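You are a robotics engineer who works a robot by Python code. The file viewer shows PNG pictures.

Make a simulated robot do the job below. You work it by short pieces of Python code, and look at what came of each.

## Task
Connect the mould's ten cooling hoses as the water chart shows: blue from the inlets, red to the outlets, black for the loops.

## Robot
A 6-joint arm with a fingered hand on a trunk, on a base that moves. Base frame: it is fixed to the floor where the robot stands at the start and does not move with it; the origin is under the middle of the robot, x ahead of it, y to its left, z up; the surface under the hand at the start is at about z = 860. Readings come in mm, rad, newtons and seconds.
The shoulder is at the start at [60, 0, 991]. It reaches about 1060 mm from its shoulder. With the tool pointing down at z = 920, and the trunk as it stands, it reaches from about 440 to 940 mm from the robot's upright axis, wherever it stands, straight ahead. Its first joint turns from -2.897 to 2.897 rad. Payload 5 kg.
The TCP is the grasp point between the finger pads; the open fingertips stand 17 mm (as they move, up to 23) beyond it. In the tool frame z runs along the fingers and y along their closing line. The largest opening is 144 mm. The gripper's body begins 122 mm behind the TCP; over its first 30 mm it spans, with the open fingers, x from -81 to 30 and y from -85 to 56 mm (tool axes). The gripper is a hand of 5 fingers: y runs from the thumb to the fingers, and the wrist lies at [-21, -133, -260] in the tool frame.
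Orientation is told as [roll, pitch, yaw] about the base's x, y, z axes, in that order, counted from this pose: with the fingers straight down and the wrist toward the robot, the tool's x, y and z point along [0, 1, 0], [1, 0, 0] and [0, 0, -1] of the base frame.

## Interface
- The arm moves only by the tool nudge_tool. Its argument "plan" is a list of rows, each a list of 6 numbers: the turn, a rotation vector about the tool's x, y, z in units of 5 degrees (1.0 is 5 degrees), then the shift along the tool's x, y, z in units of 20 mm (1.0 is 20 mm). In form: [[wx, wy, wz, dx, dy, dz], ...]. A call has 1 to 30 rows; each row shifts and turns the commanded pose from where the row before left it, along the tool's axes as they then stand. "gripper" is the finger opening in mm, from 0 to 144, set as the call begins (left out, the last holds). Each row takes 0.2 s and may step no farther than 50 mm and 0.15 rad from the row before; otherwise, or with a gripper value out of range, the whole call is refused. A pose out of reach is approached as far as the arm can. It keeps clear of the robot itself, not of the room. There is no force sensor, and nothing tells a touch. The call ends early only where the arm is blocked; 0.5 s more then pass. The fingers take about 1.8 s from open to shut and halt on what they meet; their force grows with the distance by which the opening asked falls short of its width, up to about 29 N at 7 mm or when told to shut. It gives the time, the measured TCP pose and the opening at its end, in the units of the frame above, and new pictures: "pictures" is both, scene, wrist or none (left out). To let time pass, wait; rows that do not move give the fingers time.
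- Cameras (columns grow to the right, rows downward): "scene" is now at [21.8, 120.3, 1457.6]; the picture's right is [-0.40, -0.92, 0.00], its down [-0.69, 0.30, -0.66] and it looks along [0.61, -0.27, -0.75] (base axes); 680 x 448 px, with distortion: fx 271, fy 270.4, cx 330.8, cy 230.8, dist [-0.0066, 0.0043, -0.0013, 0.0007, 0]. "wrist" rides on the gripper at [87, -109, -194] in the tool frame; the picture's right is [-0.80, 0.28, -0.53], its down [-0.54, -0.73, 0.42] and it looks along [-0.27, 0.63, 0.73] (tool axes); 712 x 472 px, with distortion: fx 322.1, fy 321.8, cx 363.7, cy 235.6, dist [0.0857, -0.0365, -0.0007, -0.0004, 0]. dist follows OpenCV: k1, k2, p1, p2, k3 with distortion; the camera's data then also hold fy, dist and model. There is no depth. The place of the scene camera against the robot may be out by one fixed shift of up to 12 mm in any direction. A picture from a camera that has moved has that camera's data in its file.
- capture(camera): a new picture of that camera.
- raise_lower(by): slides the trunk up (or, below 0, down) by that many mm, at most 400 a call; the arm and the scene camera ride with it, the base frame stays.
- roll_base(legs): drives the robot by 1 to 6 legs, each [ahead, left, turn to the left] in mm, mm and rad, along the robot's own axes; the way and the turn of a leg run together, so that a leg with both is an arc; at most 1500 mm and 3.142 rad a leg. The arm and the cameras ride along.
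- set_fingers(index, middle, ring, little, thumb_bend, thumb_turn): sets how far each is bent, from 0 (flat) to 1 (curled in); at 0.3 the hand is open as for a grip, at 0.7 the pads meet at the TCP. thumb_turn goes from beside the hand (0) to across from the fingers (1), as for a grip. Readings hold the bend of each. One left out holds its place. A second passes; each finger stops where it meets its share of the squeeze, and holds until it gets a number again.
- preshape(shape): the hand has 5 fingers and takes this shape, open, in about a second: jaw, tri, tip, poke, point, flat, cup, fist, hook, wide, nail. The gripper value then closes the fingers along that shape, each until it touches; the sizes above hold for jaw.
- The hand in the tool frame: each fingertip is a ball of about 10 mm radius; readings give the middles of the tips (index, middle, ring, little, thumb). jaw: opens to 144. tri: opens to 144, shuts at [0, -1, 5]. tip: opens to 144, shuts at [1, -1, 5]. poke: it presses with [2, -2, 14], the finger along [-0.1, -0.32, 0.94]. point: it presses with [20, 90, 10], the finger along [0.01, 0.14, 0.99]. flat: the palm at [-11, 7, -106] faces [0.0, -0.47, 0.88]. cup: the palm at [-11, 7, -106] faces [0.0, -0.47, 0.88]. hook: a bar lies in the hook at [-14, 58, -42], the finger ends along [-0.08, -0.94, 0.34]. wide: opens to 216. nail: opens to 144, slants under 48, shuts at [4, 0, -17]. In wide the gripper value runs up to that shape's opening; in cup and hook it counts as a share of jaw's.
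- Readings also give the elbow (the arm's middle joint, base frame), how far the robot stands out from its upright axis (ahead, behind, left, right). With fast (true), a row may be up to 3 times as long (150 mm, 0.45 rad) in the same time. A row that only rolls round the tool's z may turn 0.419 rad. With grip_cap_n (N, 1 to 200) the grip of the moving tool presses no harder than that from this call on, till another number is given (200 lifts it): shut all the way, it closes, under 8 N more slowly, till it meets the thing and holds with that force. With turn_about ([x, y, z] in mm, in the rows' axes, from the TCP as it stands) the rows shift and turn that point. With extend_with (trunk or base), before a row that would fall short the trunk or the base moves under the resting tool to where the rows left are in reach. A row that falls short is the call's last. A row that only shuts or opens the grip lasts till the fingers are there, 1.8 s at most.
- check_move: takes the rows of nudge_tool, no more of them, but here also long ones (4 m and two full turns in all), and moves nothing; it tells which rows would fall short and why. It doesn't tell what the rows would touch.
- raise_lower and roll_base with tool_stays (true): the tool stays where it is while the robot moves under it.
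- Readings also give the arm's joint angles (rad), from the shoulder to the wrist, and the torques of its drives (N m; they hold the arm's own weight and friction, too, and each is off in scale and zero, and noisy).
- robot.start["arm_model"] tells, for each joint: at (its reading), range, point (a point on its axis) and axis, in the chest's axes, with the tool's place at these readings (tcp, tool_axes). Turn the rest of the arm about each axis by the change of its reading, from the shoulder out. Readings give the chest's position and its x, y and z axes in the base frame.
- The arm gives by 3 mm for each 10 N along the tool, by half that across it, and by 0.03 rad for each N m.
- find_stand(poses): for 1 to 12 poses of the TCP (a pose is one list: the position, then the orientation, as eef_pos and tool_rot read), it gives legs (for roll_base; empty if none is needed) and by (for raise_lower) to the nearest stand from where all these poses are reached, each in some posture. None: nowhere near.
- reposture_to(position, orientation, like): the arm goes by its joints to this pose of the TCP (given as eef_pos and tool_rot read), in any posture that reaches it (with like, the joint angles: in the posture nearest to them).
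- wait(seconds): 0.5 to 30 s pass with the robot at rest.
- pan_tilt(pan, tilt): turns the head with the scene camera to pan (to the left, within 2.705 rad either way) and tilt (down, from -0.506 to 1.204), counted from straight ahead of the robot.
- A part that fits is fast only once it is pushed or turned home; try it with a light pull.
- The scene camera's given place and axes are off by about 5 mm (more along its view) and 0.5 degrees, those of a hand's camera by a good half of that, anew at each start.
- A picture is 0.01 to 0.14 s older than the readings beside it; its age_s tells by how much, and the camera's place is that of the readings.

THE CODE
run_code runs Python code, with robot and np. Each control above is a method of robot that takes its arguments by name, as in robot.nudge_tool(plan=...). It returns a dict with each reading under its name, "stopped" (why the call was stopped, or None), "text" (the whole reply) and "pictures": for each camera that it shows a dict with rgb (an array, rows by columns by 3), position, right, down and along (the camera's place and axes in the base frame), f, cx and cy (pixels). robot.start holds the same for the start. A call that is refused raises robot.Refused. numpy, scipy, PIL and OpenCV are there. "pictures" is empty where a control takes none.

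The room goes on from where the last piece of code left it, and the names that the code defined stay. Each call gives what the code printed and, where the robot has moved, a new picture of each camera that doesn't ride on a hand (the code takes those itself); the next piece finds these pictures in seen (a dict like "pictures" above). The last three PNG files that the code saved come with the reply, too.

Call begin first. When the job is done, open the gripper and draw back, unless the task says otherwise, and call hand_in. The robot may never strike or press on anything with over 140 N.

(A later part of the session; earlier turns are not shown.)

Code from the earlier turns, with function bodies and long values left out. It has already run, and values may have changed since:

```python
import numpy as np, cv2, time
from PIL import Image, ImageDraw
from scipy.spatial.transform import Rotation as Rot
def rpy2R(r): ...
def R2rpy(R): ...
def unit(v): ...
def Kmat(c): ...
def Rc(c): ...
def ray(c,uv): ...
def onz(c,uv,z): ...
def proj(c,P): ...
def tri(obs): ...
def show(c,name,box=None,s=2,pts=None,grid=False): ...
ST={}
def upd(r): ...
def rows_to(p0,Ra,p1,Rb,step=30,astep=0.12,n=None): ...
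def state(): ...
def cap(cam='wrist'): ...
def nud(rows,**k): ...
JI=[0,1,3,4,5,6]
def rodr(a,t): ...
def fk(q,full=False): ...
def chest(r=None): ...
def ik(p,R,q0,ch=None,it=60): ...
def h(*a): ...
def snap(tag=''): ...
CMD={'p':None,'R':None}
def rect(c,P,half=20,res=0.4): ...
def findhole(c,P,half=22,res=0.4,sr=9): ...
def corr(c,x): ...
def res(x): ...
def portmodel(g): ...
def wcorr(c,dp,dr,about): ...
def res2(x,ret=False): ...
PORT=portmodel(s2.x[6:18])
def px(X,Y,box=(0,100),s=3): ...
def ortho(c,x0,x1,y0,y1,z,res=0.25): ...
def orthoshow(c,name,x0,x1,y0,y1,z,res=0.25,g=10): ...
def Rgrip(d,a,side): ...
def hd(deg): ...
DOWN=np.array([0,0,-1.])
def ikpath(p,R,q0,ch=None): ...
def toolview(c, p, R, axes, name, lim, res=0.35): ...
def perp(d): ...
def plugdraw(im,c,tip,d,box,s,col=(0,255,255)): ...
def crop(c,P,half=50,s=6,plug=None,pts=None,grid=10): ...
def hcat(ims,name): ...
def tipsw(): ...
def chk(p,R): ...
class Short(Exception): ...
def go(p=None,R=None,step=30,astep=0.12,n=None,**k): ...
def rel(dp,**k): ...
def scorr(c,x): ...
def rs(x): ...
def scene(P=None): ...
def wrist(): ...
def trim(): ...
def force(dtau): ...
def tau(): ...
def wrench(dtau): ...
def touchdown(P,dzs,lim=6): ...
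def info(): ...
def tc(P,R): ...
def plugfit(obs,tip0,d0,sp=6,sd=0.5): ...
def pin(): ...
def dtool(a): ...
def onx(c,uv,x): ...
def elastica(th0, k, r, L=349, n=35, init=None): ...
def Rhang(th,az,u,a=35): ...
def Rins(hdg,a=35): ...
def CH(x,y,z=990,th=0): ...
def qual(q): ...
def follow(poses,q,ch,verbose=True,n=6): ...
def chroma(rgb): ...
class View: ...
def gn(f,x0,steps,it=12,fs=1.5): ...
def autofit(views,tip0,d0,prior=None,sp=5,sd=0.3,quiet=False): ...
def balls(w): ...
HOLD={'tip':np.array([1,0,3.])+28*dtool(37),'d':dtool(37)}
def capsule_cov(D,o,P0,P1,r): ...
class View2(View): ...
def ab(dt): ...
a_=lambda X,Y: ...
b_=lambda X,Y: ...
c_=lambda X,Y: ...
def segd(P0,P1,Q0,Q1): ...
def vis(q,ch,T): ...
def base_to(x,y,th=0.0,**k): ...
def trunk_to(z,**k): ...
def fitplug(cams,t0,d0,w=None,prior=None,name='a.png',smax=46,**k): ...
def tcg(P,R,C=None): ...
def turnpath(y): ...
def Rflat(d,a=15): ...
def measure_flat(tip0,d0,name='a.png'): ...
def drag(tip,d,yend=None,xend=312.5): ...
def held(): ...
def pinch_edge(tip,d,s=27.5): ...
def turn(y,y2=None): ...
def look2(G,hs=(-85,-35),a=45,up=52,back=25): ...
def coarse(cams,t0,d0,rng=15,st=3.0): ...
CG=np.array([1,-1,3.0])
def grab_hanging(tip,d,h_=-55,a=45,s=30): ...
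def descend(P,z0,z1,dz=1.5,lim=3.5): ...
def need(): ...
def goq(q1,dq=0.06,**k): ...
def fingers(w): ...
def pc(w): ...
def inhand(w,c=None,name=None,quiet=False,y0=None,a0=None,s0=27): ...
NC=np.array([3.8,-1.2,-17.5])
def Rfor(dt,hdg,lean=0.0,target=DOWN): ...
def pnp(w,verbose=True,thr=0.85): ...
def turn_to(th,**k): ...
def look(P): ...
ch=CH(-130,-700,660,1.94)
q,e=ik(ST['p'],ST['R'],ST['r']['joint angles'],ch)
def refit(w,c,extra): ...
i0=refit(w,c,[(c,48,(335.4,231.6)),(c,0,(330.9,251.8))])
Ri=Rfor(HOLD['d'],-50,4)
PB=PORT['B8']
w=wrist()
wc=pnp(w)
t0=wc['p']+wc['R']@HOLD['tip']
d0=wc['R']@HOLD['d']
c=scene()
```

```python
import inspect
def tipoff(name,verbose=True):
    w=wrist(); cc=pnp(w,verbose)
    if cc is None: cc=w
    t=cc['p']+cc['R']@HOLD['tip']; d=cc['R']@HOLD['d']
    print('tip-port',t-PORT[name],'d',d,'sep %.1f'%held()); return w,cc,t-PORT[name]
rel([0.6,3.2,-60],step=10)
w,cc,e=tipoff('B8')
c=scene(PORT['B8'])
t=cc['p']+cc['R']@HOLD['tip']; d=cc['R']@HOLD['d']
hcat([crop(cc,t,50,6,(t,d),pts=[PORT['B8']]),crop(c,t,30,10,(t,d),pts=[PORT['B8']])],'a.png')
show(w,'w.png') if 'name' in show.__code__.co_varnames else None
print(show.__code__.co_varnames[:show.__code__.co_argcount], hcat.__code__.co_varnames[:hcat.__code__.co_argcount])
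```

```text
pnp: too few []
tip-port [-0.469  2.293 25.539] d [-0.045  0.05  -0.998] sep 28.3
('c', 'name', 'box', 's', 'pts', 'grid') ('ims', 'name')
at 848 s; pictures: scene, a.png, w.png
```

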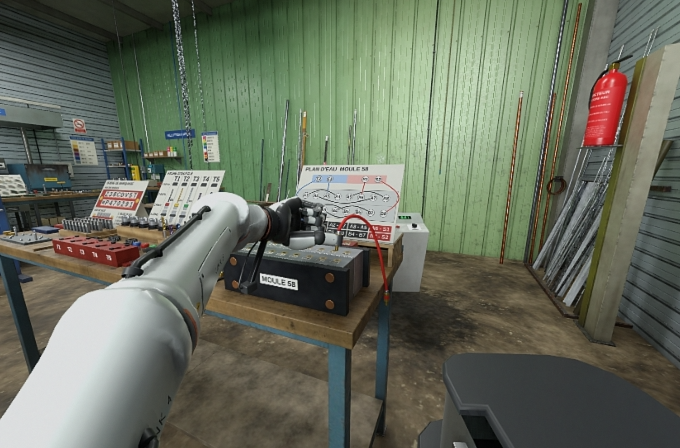

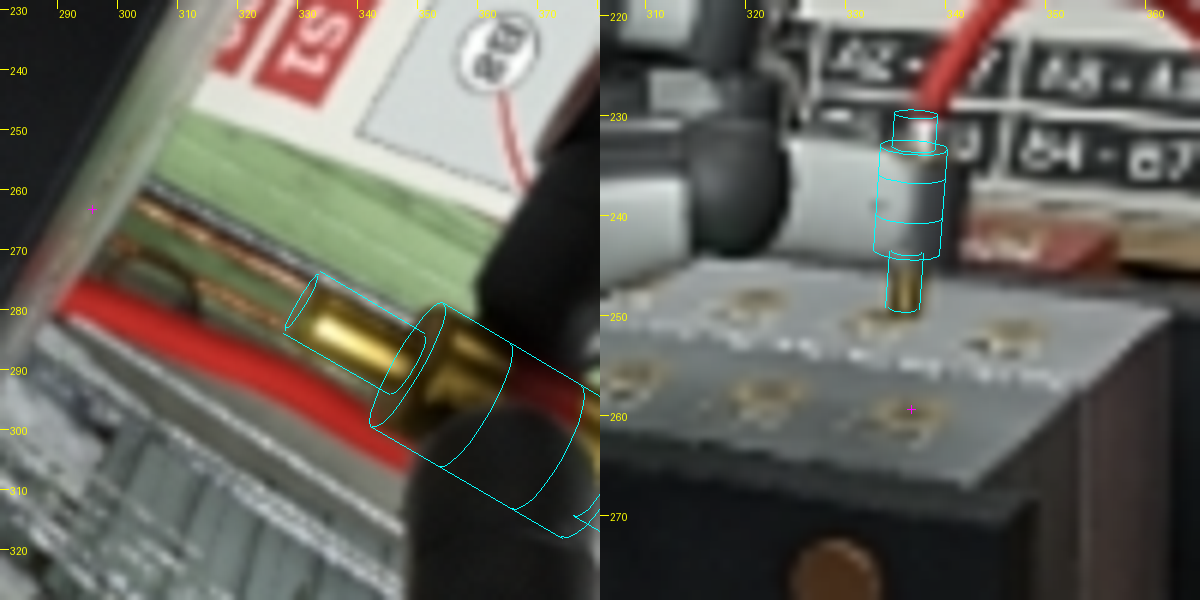

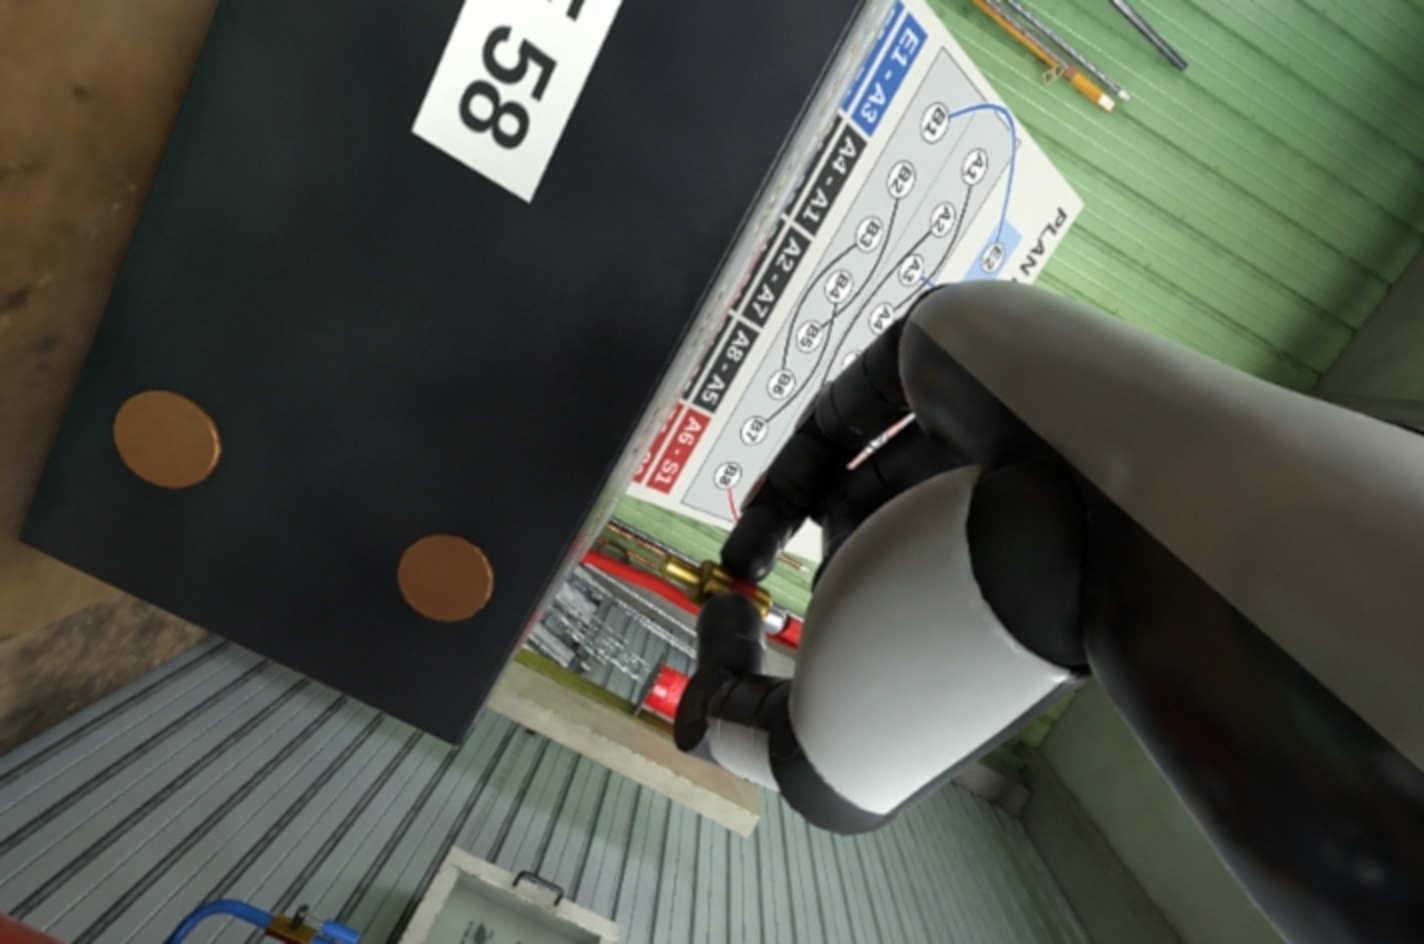

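```python
rel([0,0,-22],step=6)
t0=tau(); z0=CMD['p'][2]
log=[]
for i in range(12):
    rel([0,0,-1.5]); F=force(tau()-t0); w=wrist(); t=w['p']+w['R']@HOLD['tip']
    print('cmd dz %.1f'%(CMD['p'][2]-z0),'F',F,'tip',t-PORT['B8'],'sep %.1f'%held())
    if np.linalg.norm(F)>6: break
c=scene(PORT['B8']); d=w['R']@HOLD['d']
hcat([crop(w,t,50,6,(t,d)),crop(c,t,30,10,(t,d))],'a.png')
```

```text
cmd dz -1.5 F [-3.468  0.158  0.722] tip [-0.801  2.505  2.463] sep 28.3
cmd dz -3.0 F [ 0.616 -0.878 -0.093] tip [-0.783  2.187  0.363] sep 28.3
cmd dz -4.5 F [-2.532 -0.323  4.17 ] tip [ 0.02   1.443 -0.523] sep 28.3
cmd dz -6.0 F [-1.488 -1.795  6.512] tip [ 0.21   1.746 -0.695] sep 28.3
at 853 s; pictures: scene, a.png
```

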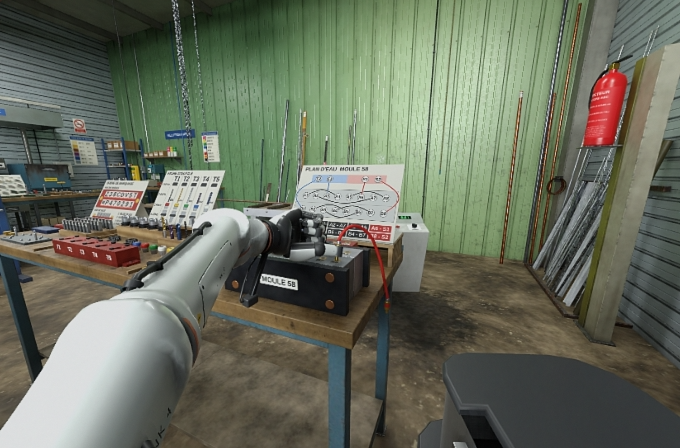

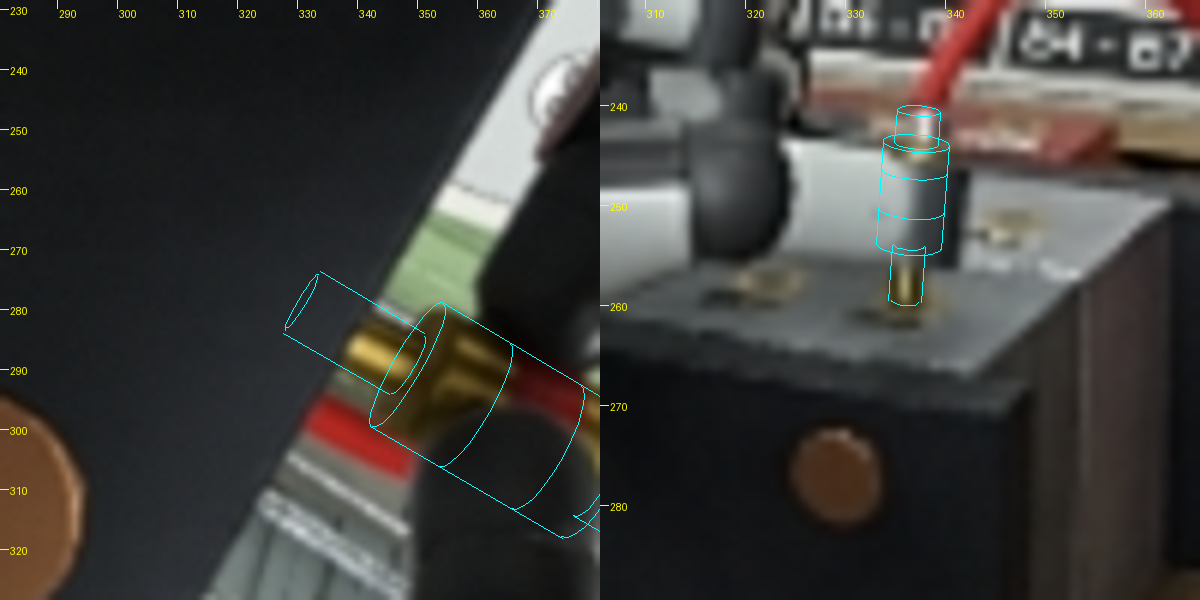

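```python
def hexpts(pitch=1.2,rmax=4.0):
    P=[(pitch*(i+0.5*(j%2)),pitch*0.866*j) for i in range(-8,9) for j in range(-8,9)]
    P=[p for p in P if np.hypot(*p)<=rmax]
    P.sort(key=lambda p:(round(np.hypot(*p)/pitch+0.2),np.arctan2(p[1],p[0]))); return P
P0=CMD['p'].copy(); P0[2]=z0
def tipz():
    w=wrist(); return w['p']+w['R']@HOLD['tip']
def hop(P0,name,pts,zup=-1.0,zdn=-6.0,thr=-2.0):
    for k,(dx,dy) in enumerate(pts):
        go([CMD['p'][0],CMD['p'][1],P0[2]+zup]); go(P0+[dx,dy,zup]); t0=tau()
        go(P0+[dx,dy,zdn],n=2); F=force(tau()-t0); t=tipz()-PORT[name]
        print(k,'%.1f %.1f'%(dx,dy),'F',F,'tip',t,'sep %.1f'%held())
        if t[2]<thr and F[2]<4: return (dx,dy)
    return None
res=hop(P0,'B8',hexpts()[1:19]); print(res)
w=wrist(); t=w['p']+w['R']@HOLD['tip']; c=scene(PORT['B8']); d=w['R']@HOLD['d']
hcat([crop(w,t,50,6,(t,d)),crop(c,t,30,10,(t,d))],'a.png')
```

```text
0 -0.6 -1.0 F [-1.249  0.705  6.042] tip [0.038 0.541 0.321] sep 28.3
1 0.6 -1.0 F [4.001 0.452 4.866] tip [-0.25   1.174 -1.077] sep 28.3
2 1.2 0.0 F [ 3.023 -0.209  3.013] tip [ 2.156  1.89  -3.406] sep 28.3
(1.2, 0.0)
at 860 s; pictures: scene, a.png
```

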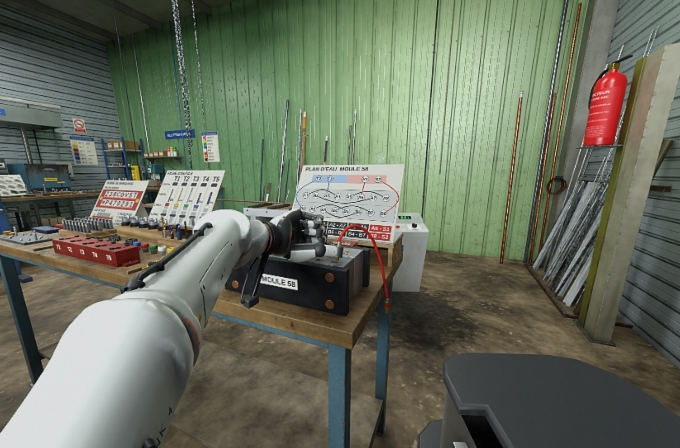

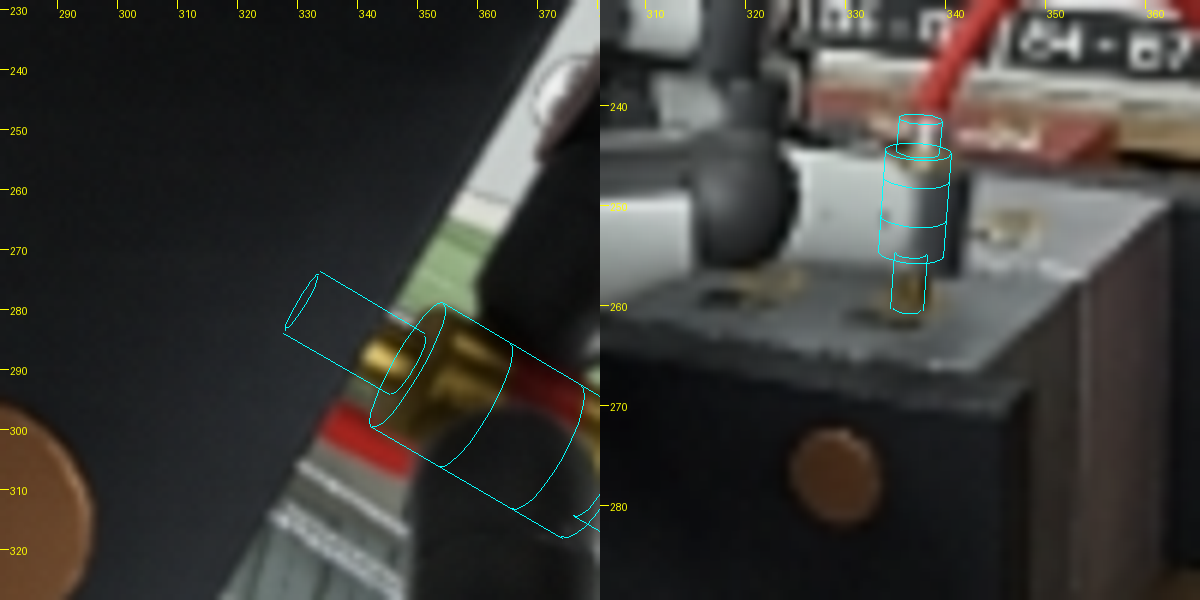

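```python
def sink(name,t0,n=12,dz=1.5,fmax=14,k=0.25):
    F=force(tau()-t0)
    for i in range(n):
        lat=np.clip(k*F[:2]*(np.abs(F[:2])>1.5),-0.8,0.8)
        rel([lat[0],lat[1],-dz]); F=force(tau()-t0); w=wrist(); t=w['p']+w['R']@HOLD['tip']-PORT[name]
        ct=CMD['p']+CMD['R']@HOLD['tip']-PORT[name]
        print('cmd',ct,'F',F,'tip',t,'sep %.1f'%held())
        if F[2]>fmax: break
    return w
sink('B8',t0,n=9,fmax=12)
w=wrist(); t=w['p']+w['R']@HOLD['tip']; c=scene(PORT['B8']); d=w['R']@HOLD['d']
hcat([crop(w,t,50,6,(t,d)),crop(c,t,30,10,(t,d))],'a.png')
```

```text
cmd [ 1.8    2.651 -4.5  ] F [ 2.119 -1.26   4.923] tip [ 1.842  1.636 -3.708] sep 28.3
cmd [ 2.33   2.651 -6.   ] F [ 0.091 -2.085  7.711] tip [ 1.515  1.835 -3.823] sep 28.3
cmd [ 2.33  2.13 -7.5 ] F [ 1.463 -0.007  9.123] tip [ 1.669  1.062 -4.185] sep 28.3
cmd [ 2.33  2.13 -9.  ] F [ 0.388 -1.69   9.884] tip [ 1.967  0.926 -4.947] sep 28.5
cmd [  2.33    1.707 -10.5  ] F [ 1.39  -0.481 11.596] tip [ 1.659  1.594 -6.759] sep 28.4
cmd [  2.33    1.707 -12.   ] F [ 2.983  0.933 14.043] tip [ 2.066  1.544 -7.367] sep 28.0
at 864 s; pictures: scene, a.png
```

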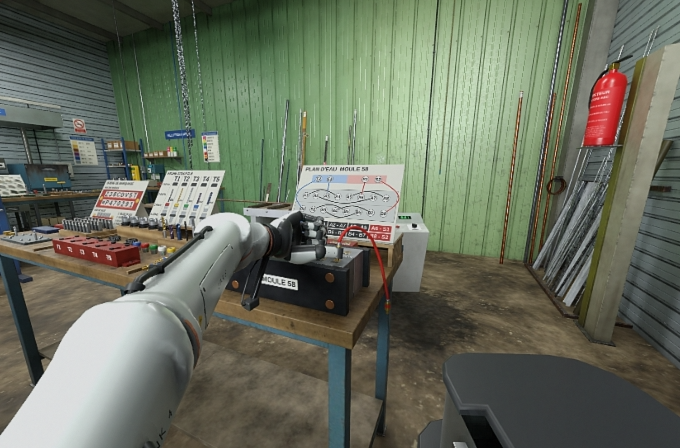

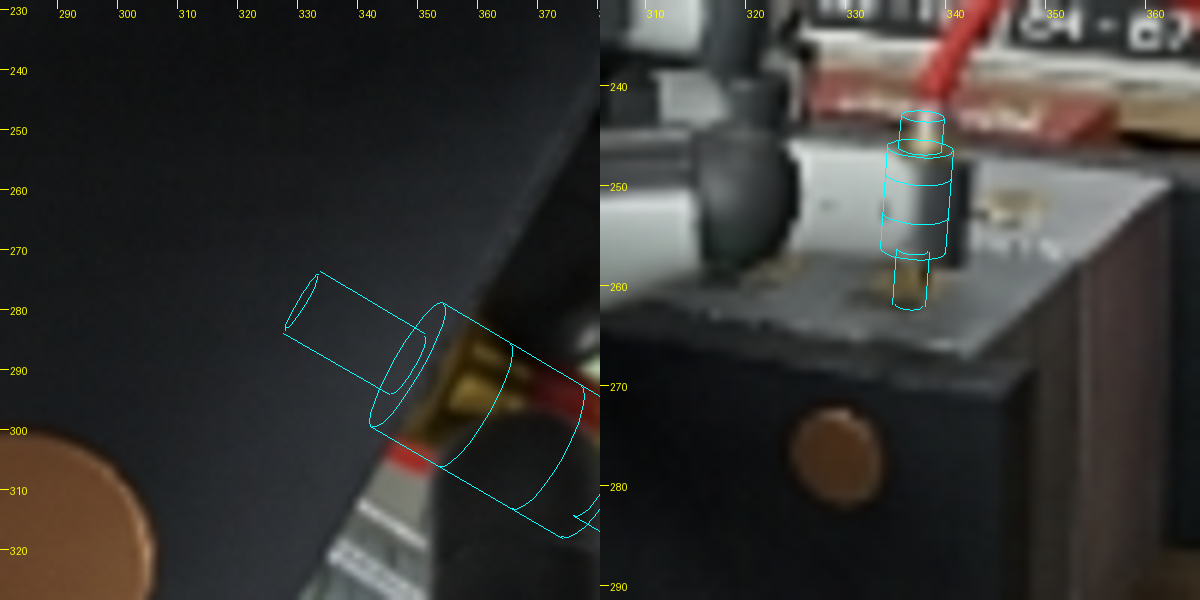

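```python
def rep(name,t0):
    F=force(tau()-t0); w=wrist(); t=w['p']+w['R']@HOLD['tip']-PORT[name]; ct=CMD['p']+CMD['R']@HOLD['tip']-PORT[name]
    print('cmd',ct,'F',F,'tip',t,'d',w['R']@HOLD['d'],'sep %.1f'%held(),'tips x',w['tips'][[0,4],0]); return w
def rot_tip(Rn,s=5,**k):
    P=HOLD['tip']-s*HOLD['d']; Pw=CMD['p']+CMD['R']@P
    return go(Pw-Rn@P,Rn,astep=0.02,**k)
rel([0,0,2]); rep('B8',t0)
for l in (2.5,1,-0.5):
    rot_tip(Rfor(HOLD['d'],-50,l)); w=rep('B8',t0)
t=w['p']+w['R']@HOLD['tip']; c=scene(PORT['B8']); d=w['R']@HOLD['d']
hcat([crop(w,t,50,6,(t,d)),crop(c,t,30,10,(t,d))],'a.png')
```

```text
cmd [  2.33    1.707 -10.   ] F [ 0.207 -0.364  9.731] tip [ 1.791  1.386 -7.273] d [-0.042  0.054 -0.998] sep 27.4 tips x [5.  2.9]
cmd [  2.414   1.607 -10.007] F [-1.377 -0.516  9.78 ] tip [ 1.838  1.294 -7.039] d [-0.026  0.035 -0.999] sep 27.9 tips x [5.  3.5]
cmd [  2.498   1.507 -10.011] F [-1.547 -0.537  8.513] tip [ 0.906  0.234 -8.561] d [-0.008  0.014 -1.   ] sep 28.2 tips x [5.  4.1]
cmd [  2.582   1.406 -10.012] F [-0.372 -0.54   7.713] tip [ 0.858  0.065 -8.637] d [ 0.006 -0.01  -1.   ] sep 28.2 tips x [5.  4.1]
at 868 s; pictures: scene, a.png
```

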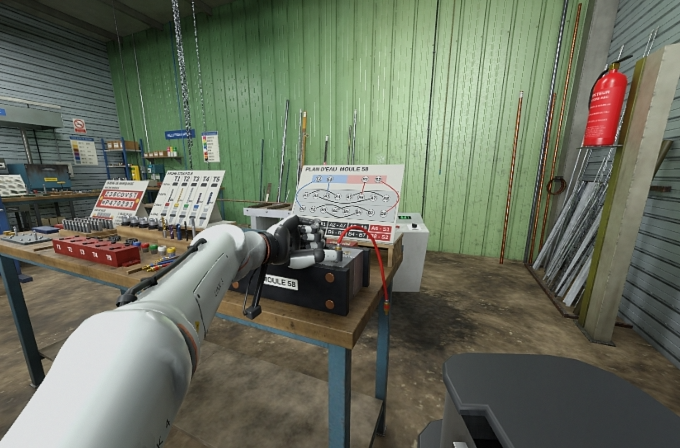

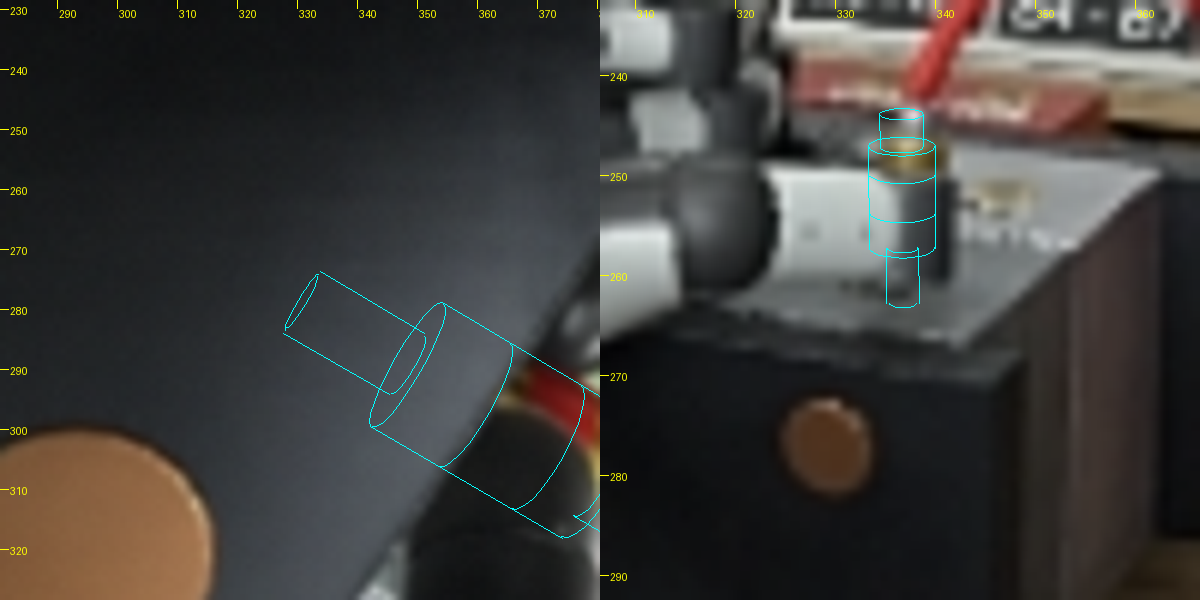

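```python
def wrench(dtau,Pt=None):
    cp,cR=chest(); p,R,pts,axs=fk(np.array(ST['r']['joint angles']),True)
    if Pt is not None: p=p+R@Pt
    J=np.c_[np.cross(axs,p-pts)/1000.,axs]
    x=-np.linalg.lstsq(J,np.array(dtau)[JI],rcond=None)[0]
    return cR@x[:3],cR@x[3:]
print(JI, tau(), t0)
def tavg(n=6):
    T=[]
    for i in range(n):
        upd(robot.wait(seconds=0.5)); T.append(tau())
    return np.mean(T,0),np.std(T,0)
ta,sd=tavg(); print(ta,sd)
print(wrench(ta-t0,HOLD['tip']))
rot_tip(Rfor(HOLD['d'],-50,3)); w=rep('B8',t0); ta,sd=tavg(); print(wrench(ta-t0,HOLD['tip']))
t=w['p']+w['R']@HOLD['tip']; c=scene(PORT['B8']); d=w['R']@HOLD['d']
hcat([crop(w,t,50,6,(t,d)),crop(c,t,30,10,(t,d))],'a.png')
```

```text
[0, 1, 3, 4, 5, 6] [  0.44 -12.23   1.93 -17.39  -1.13  -0.49   0.67] [  0.44 -17.56   1.78 -21.43  -2.52  -1.81   0.33]
[  0.482 -12.393   1.91  -17.472  -1.192  -0.517   0.667] [0.098 0.245 0.075 0.093 0.047 0.04  0.024]
(array([-2.135, -4.   ,  7.089]), array([0.481, 0.157, 2.115]))
cmd [  2.386   1.64  -10.005] F [-6.067  0.909  6.703] tip [ 0.015  0.688 -9.088] d [-0.027  0.035 -0.999] sep 28.2 tips x [5.  4.1]
(array([-3.49 , -2.415,  5.517]), array([ 0.31 , -0.181,  1.571]))
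at 877 s; pictures: scene, a.png
```

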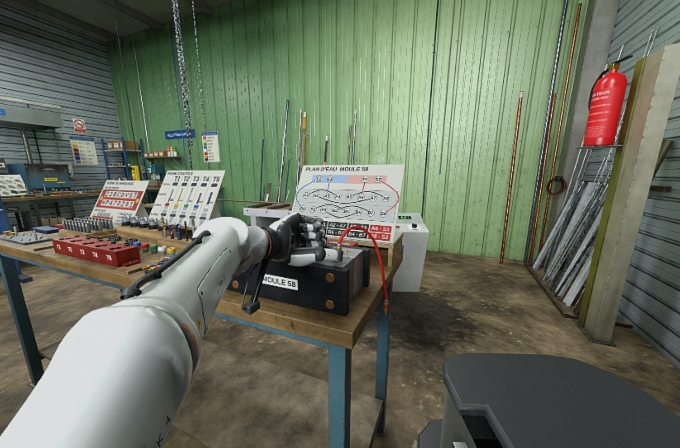

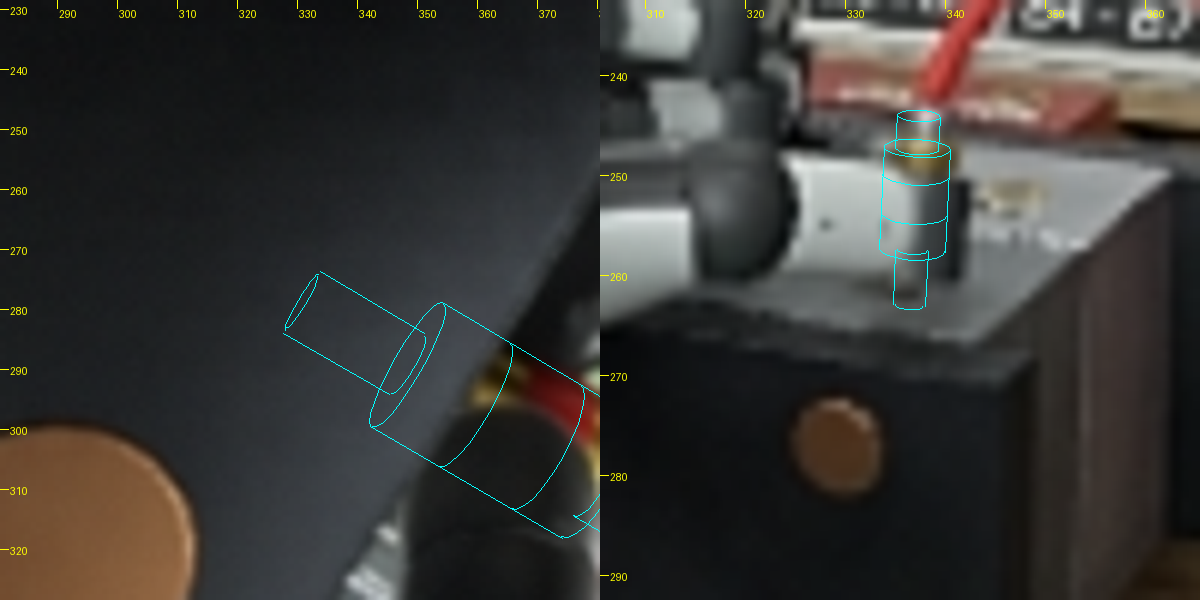

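```python
def strip(cs,P,half=14,s=14,name='a.png'):
    out=[]
    for c in cs:
        u,v=proj(c,P); M=np.array([[s,0,-(u-half*0.7)*s],[0,s,-(v-half)*s]],float)
        im=cv2.warpAffine(c['rgb'],M,(int(1.4*half*s),2*half*s),flags=cv2.INTER_CUBIC)
        for k in range(0,60,10):
            y=int((proj(c,P+[0,0,k-25])[1]-(v-half))*s); cv2.line(im,(0,y),(25,y),(255,255,0),1); cv2.putText(im,str(k),(27,y+4),0,0.4,(255,255,0))
        out.append(im)
    Image.fromarray(np.hstack(out)).save(name)
cs=[scene()]; ws=[]
for i in range(4):
    rel([0,0,-1.5]); w=rep('B8',t0); cs.append(scene()); ws.append(crop(w,w['p']+w['R']@pc(w),25,8,(w['p']+w['R']@HOLD['tip'],w['R']@HOLD['d'])))
strip(cs,PORT['B8']+[0,0,25],16,14); hcat(ws,'b.png')
```

```text
cmd [  2.386   1.64  -11.505] F [-3.239  1.659  7.65 ] tip [ 0.015  0.538 -8.845] d [-0.025  0.036 -0.999] sep 28.2 tips x [5.  4.1]
cmd [  2.386   1.64  -13.005] F [-5.468  0.434 10.823] tip [ 0.391  0.386 -9.506] d [-0.024  0.036 -0.999] sep 28.2 tips x [5.  4.1]
cmd [  2.386   1.64  -14.505] F [-2.549  1.067 12.884] tip [ 0.119  0.33  -9.957] d [-0.023  0.037 -0.999] sep 28.2 tips x [5.  4.1]
cmd [  2.386   1.64  -16.005] F [-3.793  0.643 16.447] tip [ -0.112   0.813 -10.079] d [-0.021  0.037 -0.999] sep 28.5 tips x [5.  2.8]
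at 878 s; pictures: scene, a.png, b.png
```

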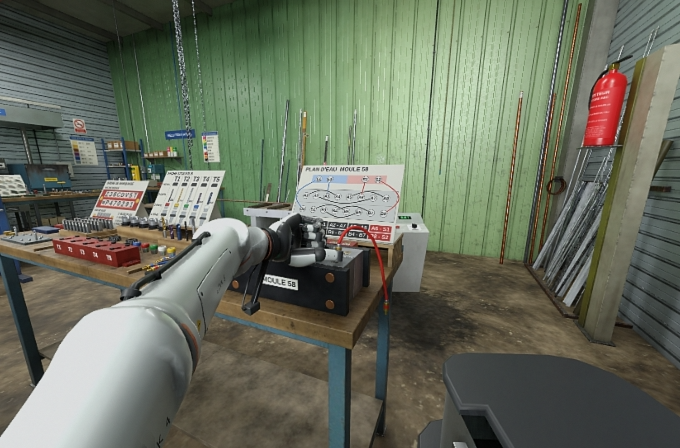

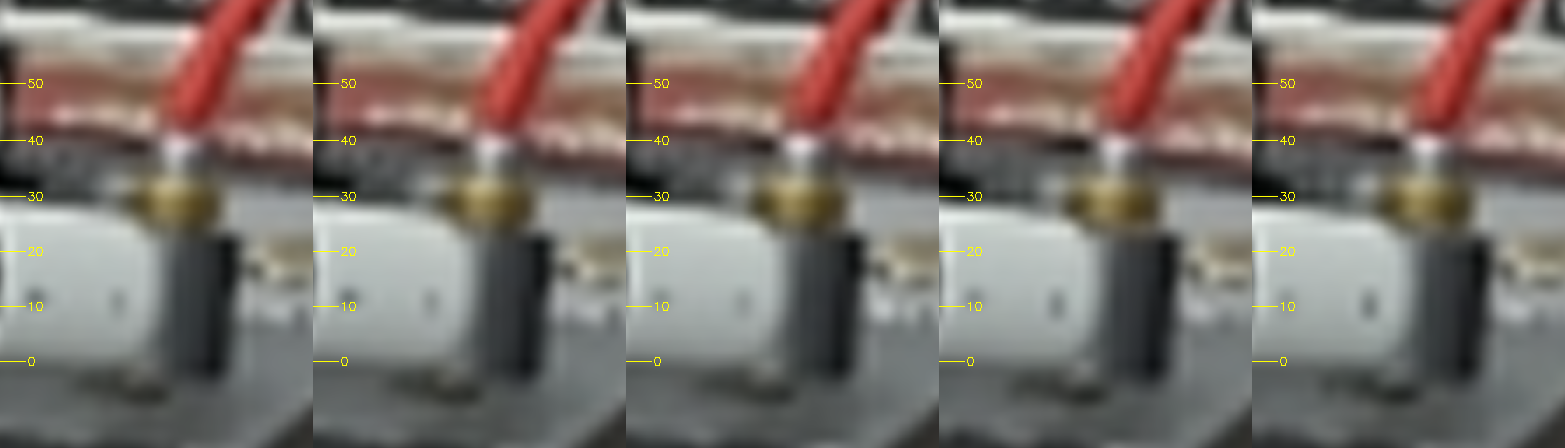

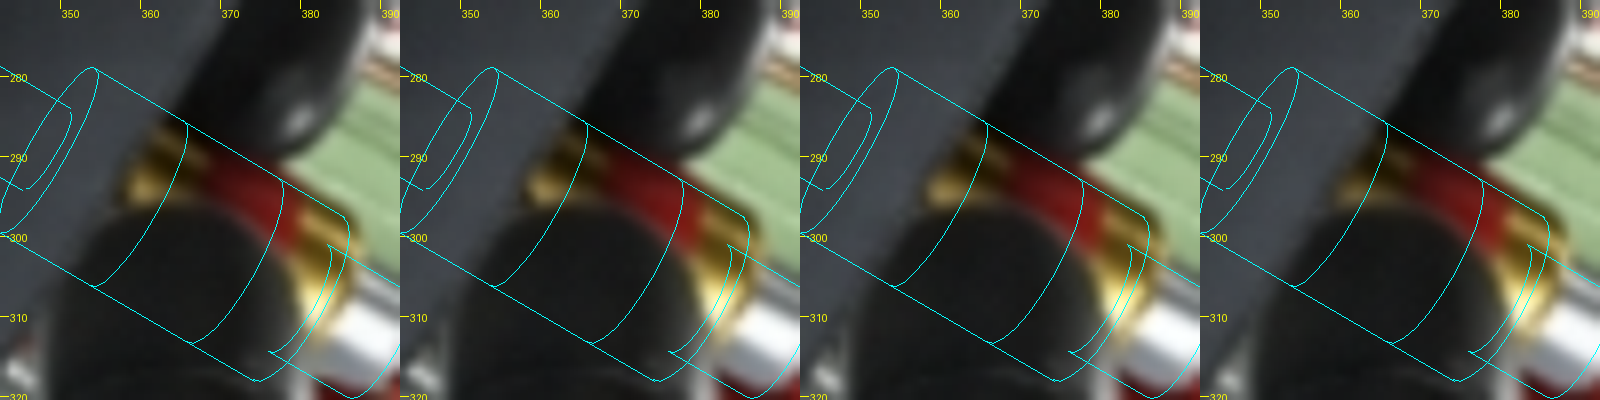

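```python
rel([0,0,2.5]); w=rep('B8',t0)
cs=[scene()]; ws=[]
for i in range(4):
    rel(-1.0*hd(-50)); w=rep('B8',t0); cs.append(scene()); ws.append(crop(w,w['p']+w['R']@pc(w),25,8,(w['p']+w['R']@HOLD['tip'],w['R']@HOLD['d'])))
strip(cs,PORT['B8']+[0,0,25],16,14); hcat(ws,'b.png')
```

```text
cmd [  2.386   1.64  -13.505] F [-6.264  0.809 11.943] tip [ 0.178  1.299 -9.254] d [-0.027  0.039 -0.999] sep 28.5 tips x [5.  2.8]
cmd [  1.743   2.406 -13.505] F [-5.836 -1.983 11.7  ] tip [ 0.119  1.53  -9.296] d [-0.027  0.039 -0.999] sep 28.5 tips x [5.  2.8]
cmd [  1.1     3.172 -13.505] F [-5.068 -1.061 11.656] tip [ 0.124  1.517 -9.258] d [-0.027  0.039 -0.999] sep 28.5 tips x [5.  2.8]
cmd [  0.457   3.938 -13.505] F [ 0.227 -2.586 11.721] tip [-1.19   0.229 -8.738] d [-0.027  0.037 -0.999] sep 27.8 tips x [5.  4.5]
cmd [ -0.186   4.704 -13.505] F [-1.659 -3.504 11.591] tip [ -1.069   2.413 -10.269] d [-0.028  0.037 -0.999] sep 27.8 tips x [5.  4.5]
at 880 s; pictures: scene, a.png, b.png
```

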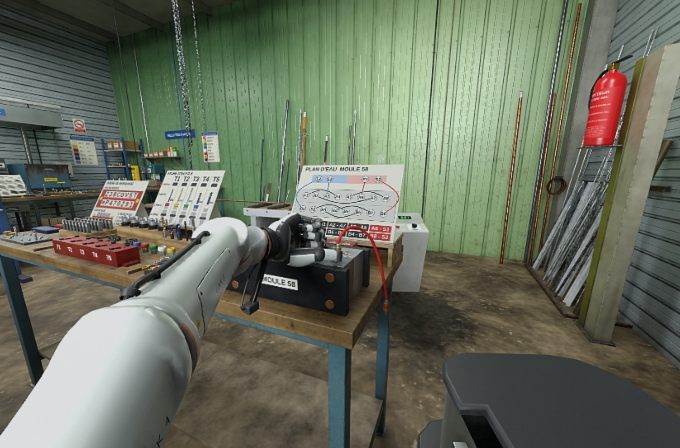

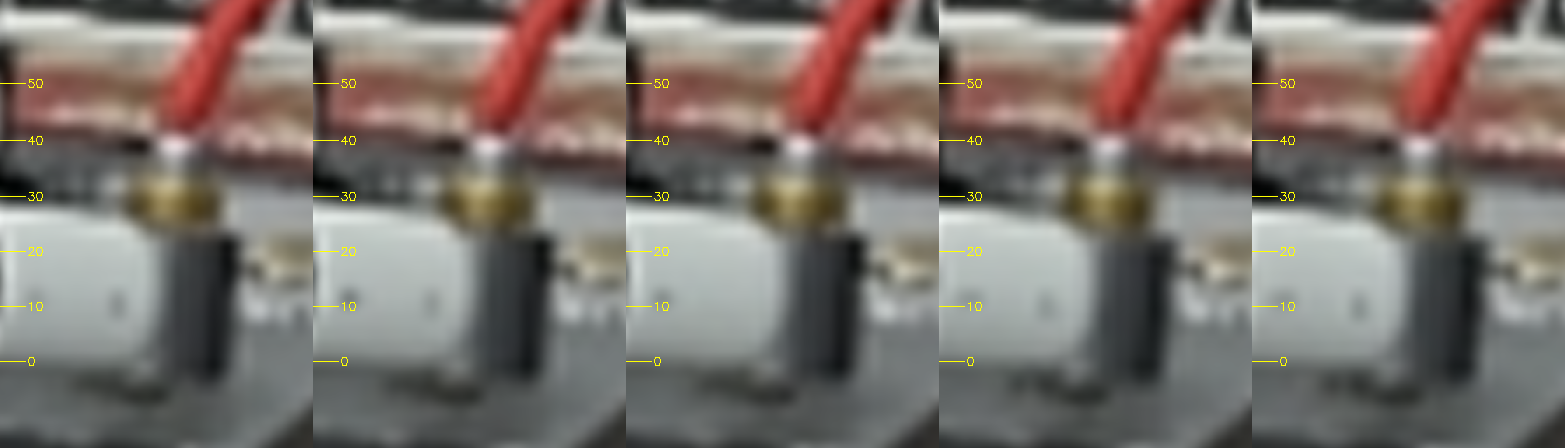

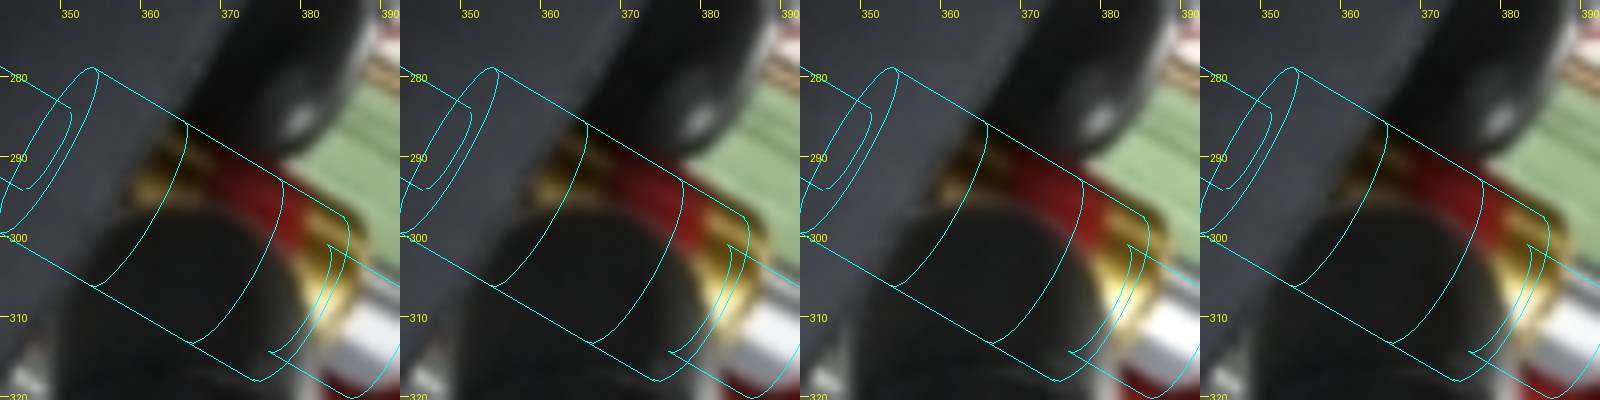

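```python
rel(1.5*hd(-50)+[0,0,4.0]); w=rep('B8',t0)
cs=[scene()]; ws=[]
print('grip',ST['r'].get('grip_width'), [k for k in ST['r']])
for g in (18,24,30):
    go(gripper=g); upd(robot.wait(seconds=0.5)); w=rep('B8',t0); cs.append(scene()); ws.append(crop(w,w['p']+w['R']@pc(w),25,8,(w['p']+w['R']@HOLD['tip'],w['R']@HOLD['d'])))
strip(cs,PORT['B8']+[0,0,25],16,14); hcat(ws,'b.png')
```

```text
cmd [ 0.779  3.555 -9.505] F [-3.628 -0.653  3.976] tip [-1.011  2.559 -9.861] d [-0.032  0.037 -0.999] sep 27.8 tips x [5.  4.5]
grip 6.1 ['stopped', 'text', 'time_s', 'eef_pos', 'tool_rot', 'grip_width', 'shape', 'bend', 'fingertips', 'joint angles', 'joint torques', 'elbow', "joints allow a turn about the tool's z of", 'trunk travel left (down, up)', 'robot x, y, heading', 'stands out', 'chest position', 'chest axes', 'head pan, tilt', 'pictures']
cmd [ 0.779  3.555 -9.505] F [-0.507 -0.483  1.064] tip [-0.18   1.87  -9.858] d [-0.03   0.034 -0.999] sep 42.0 tips x [3.8 2.5]
cmd [ 0.779  3.555 -9.505] F [-1.724 -0.574  0.978] tip [-0.18   1.87  -9.893] d [-0.03   0.034 -0.999] sep 44.7 tips x [4.1 3.2]
cmd [ 0.779  3.555 -9.505] F [-0.409 -0.895  1.036] tip [-0.182  1.878 -9.916] d [-0.03   0.035 -0.999] sep 50.7 tips x [3.  2.5]
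at 885 s; pictures: scene, a.png, b.png
```

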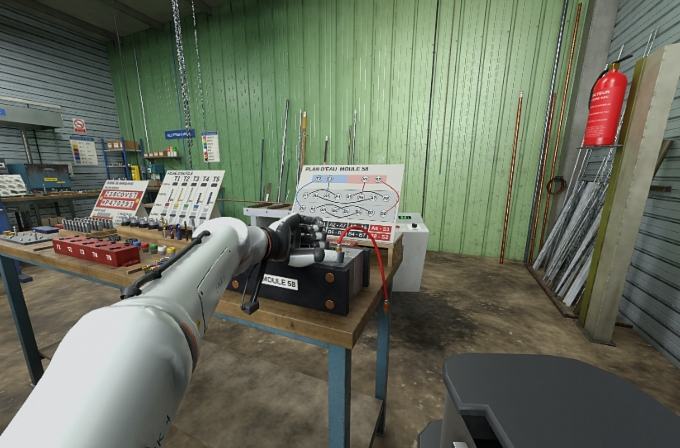

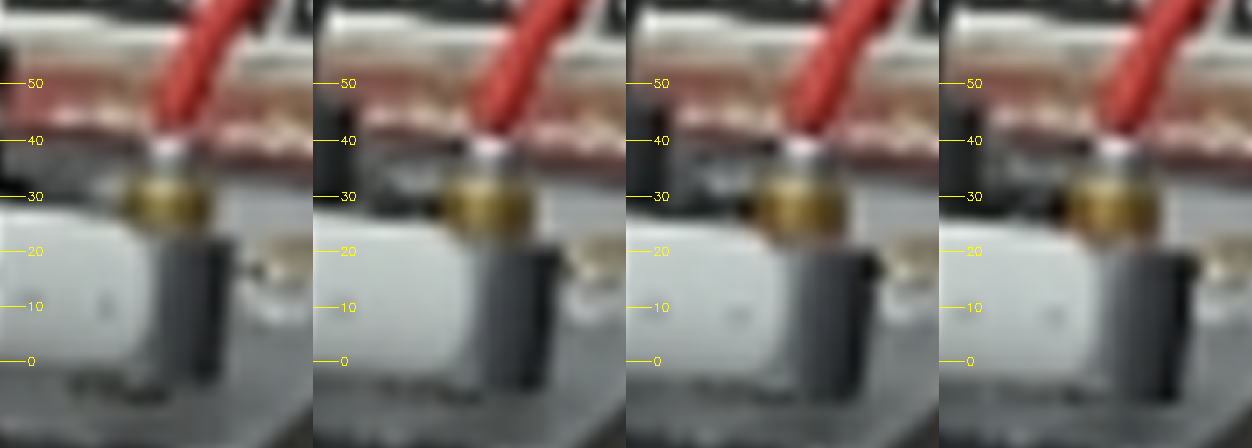

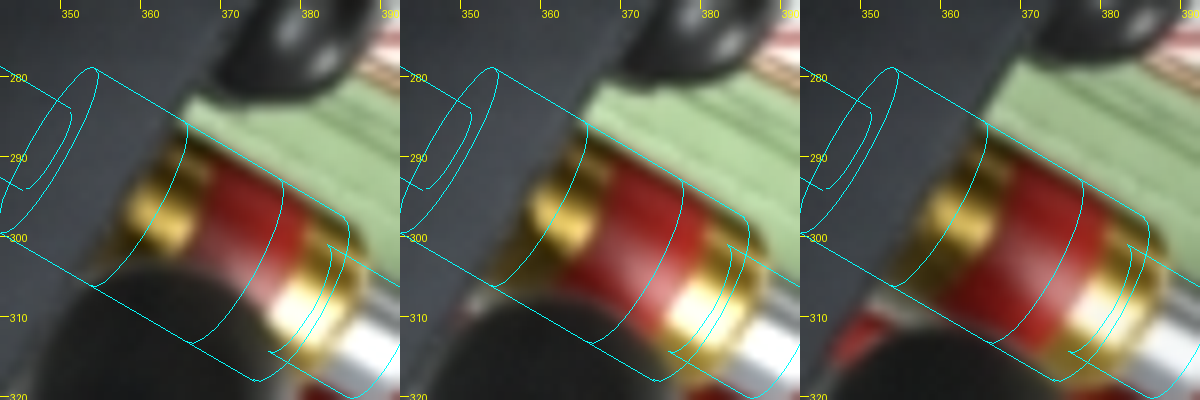

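```python
print(CG,NC)
rel([0,0,5]); rel(-40*hd(-50)+[0,0,15],step=10); rel([0,0,60])
w=wrist(); cc=pnp(w); c=scene()
show(w,'w.png')
```

```text
[ 1. -1.  3.] [  3.8  -1.2 -17.5]
pnp: too few []
at 888 s; pictures: scene, w.png
```

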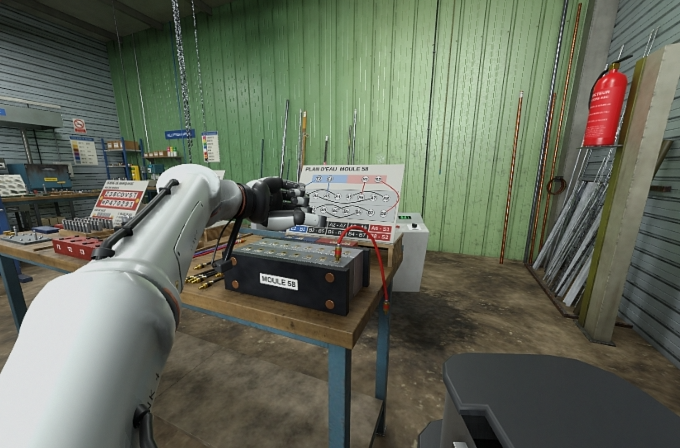

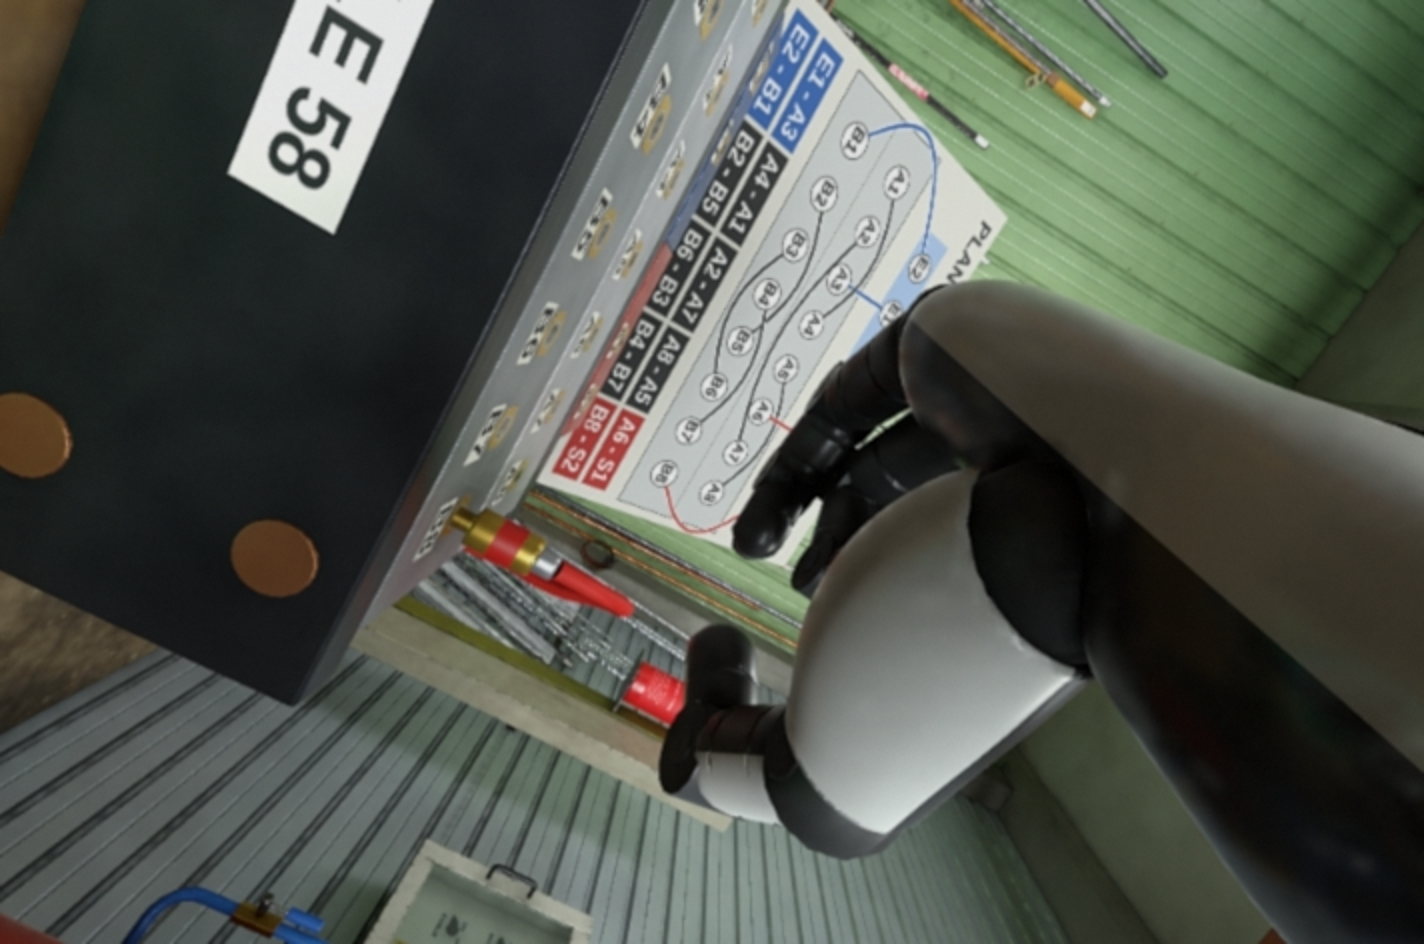

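```python
upd(robot.preshape(shape='tip')); go(gripper=34)
G=PORT['B8']+[0,0,22]
W=[]
for h_ in (-50,-15):
    try:
        go(G-hd(h_)*45+[0,0,35],Rins(h_,35),step=20,astep=0.1); w=wrist(); cc=pnp(w); W.append(cc if cc is not None else w)
    except Short as e: print(h_,e)
c=scene()
tp,dp=fitplug(W,PORT['B8']+[0,0,-7],DOWN,name='a.png')
print(tp-PORT['B8'],dp,np.degrees(np.arccos(-dp[2])))
print(ST['r']['joint angles'])
```

```text
pnp 8 B2 A3 B3 B4 A5 B5 B6 B7 shift [ 0.751 -0.81  -0.702] rot [-0.495  0.28   0.097] rms 0.05
pnp: too few ['B6', 'B7']
fit tip [ 426.123 -536.251  964.262] d [ 0.038  0.036 -0.999] rms 0.85 sd [0.201 0.071 0.111 0.006 0.012]
[ 1.958  0.709 -6.078] [ 0.038  0.036 -0.999] 3.0142832392344605
[1.799, -0.293, 0.0, 1.499, 0.106, 1.051, -1.868]
at 895 s; pictures: scene, a.png
```

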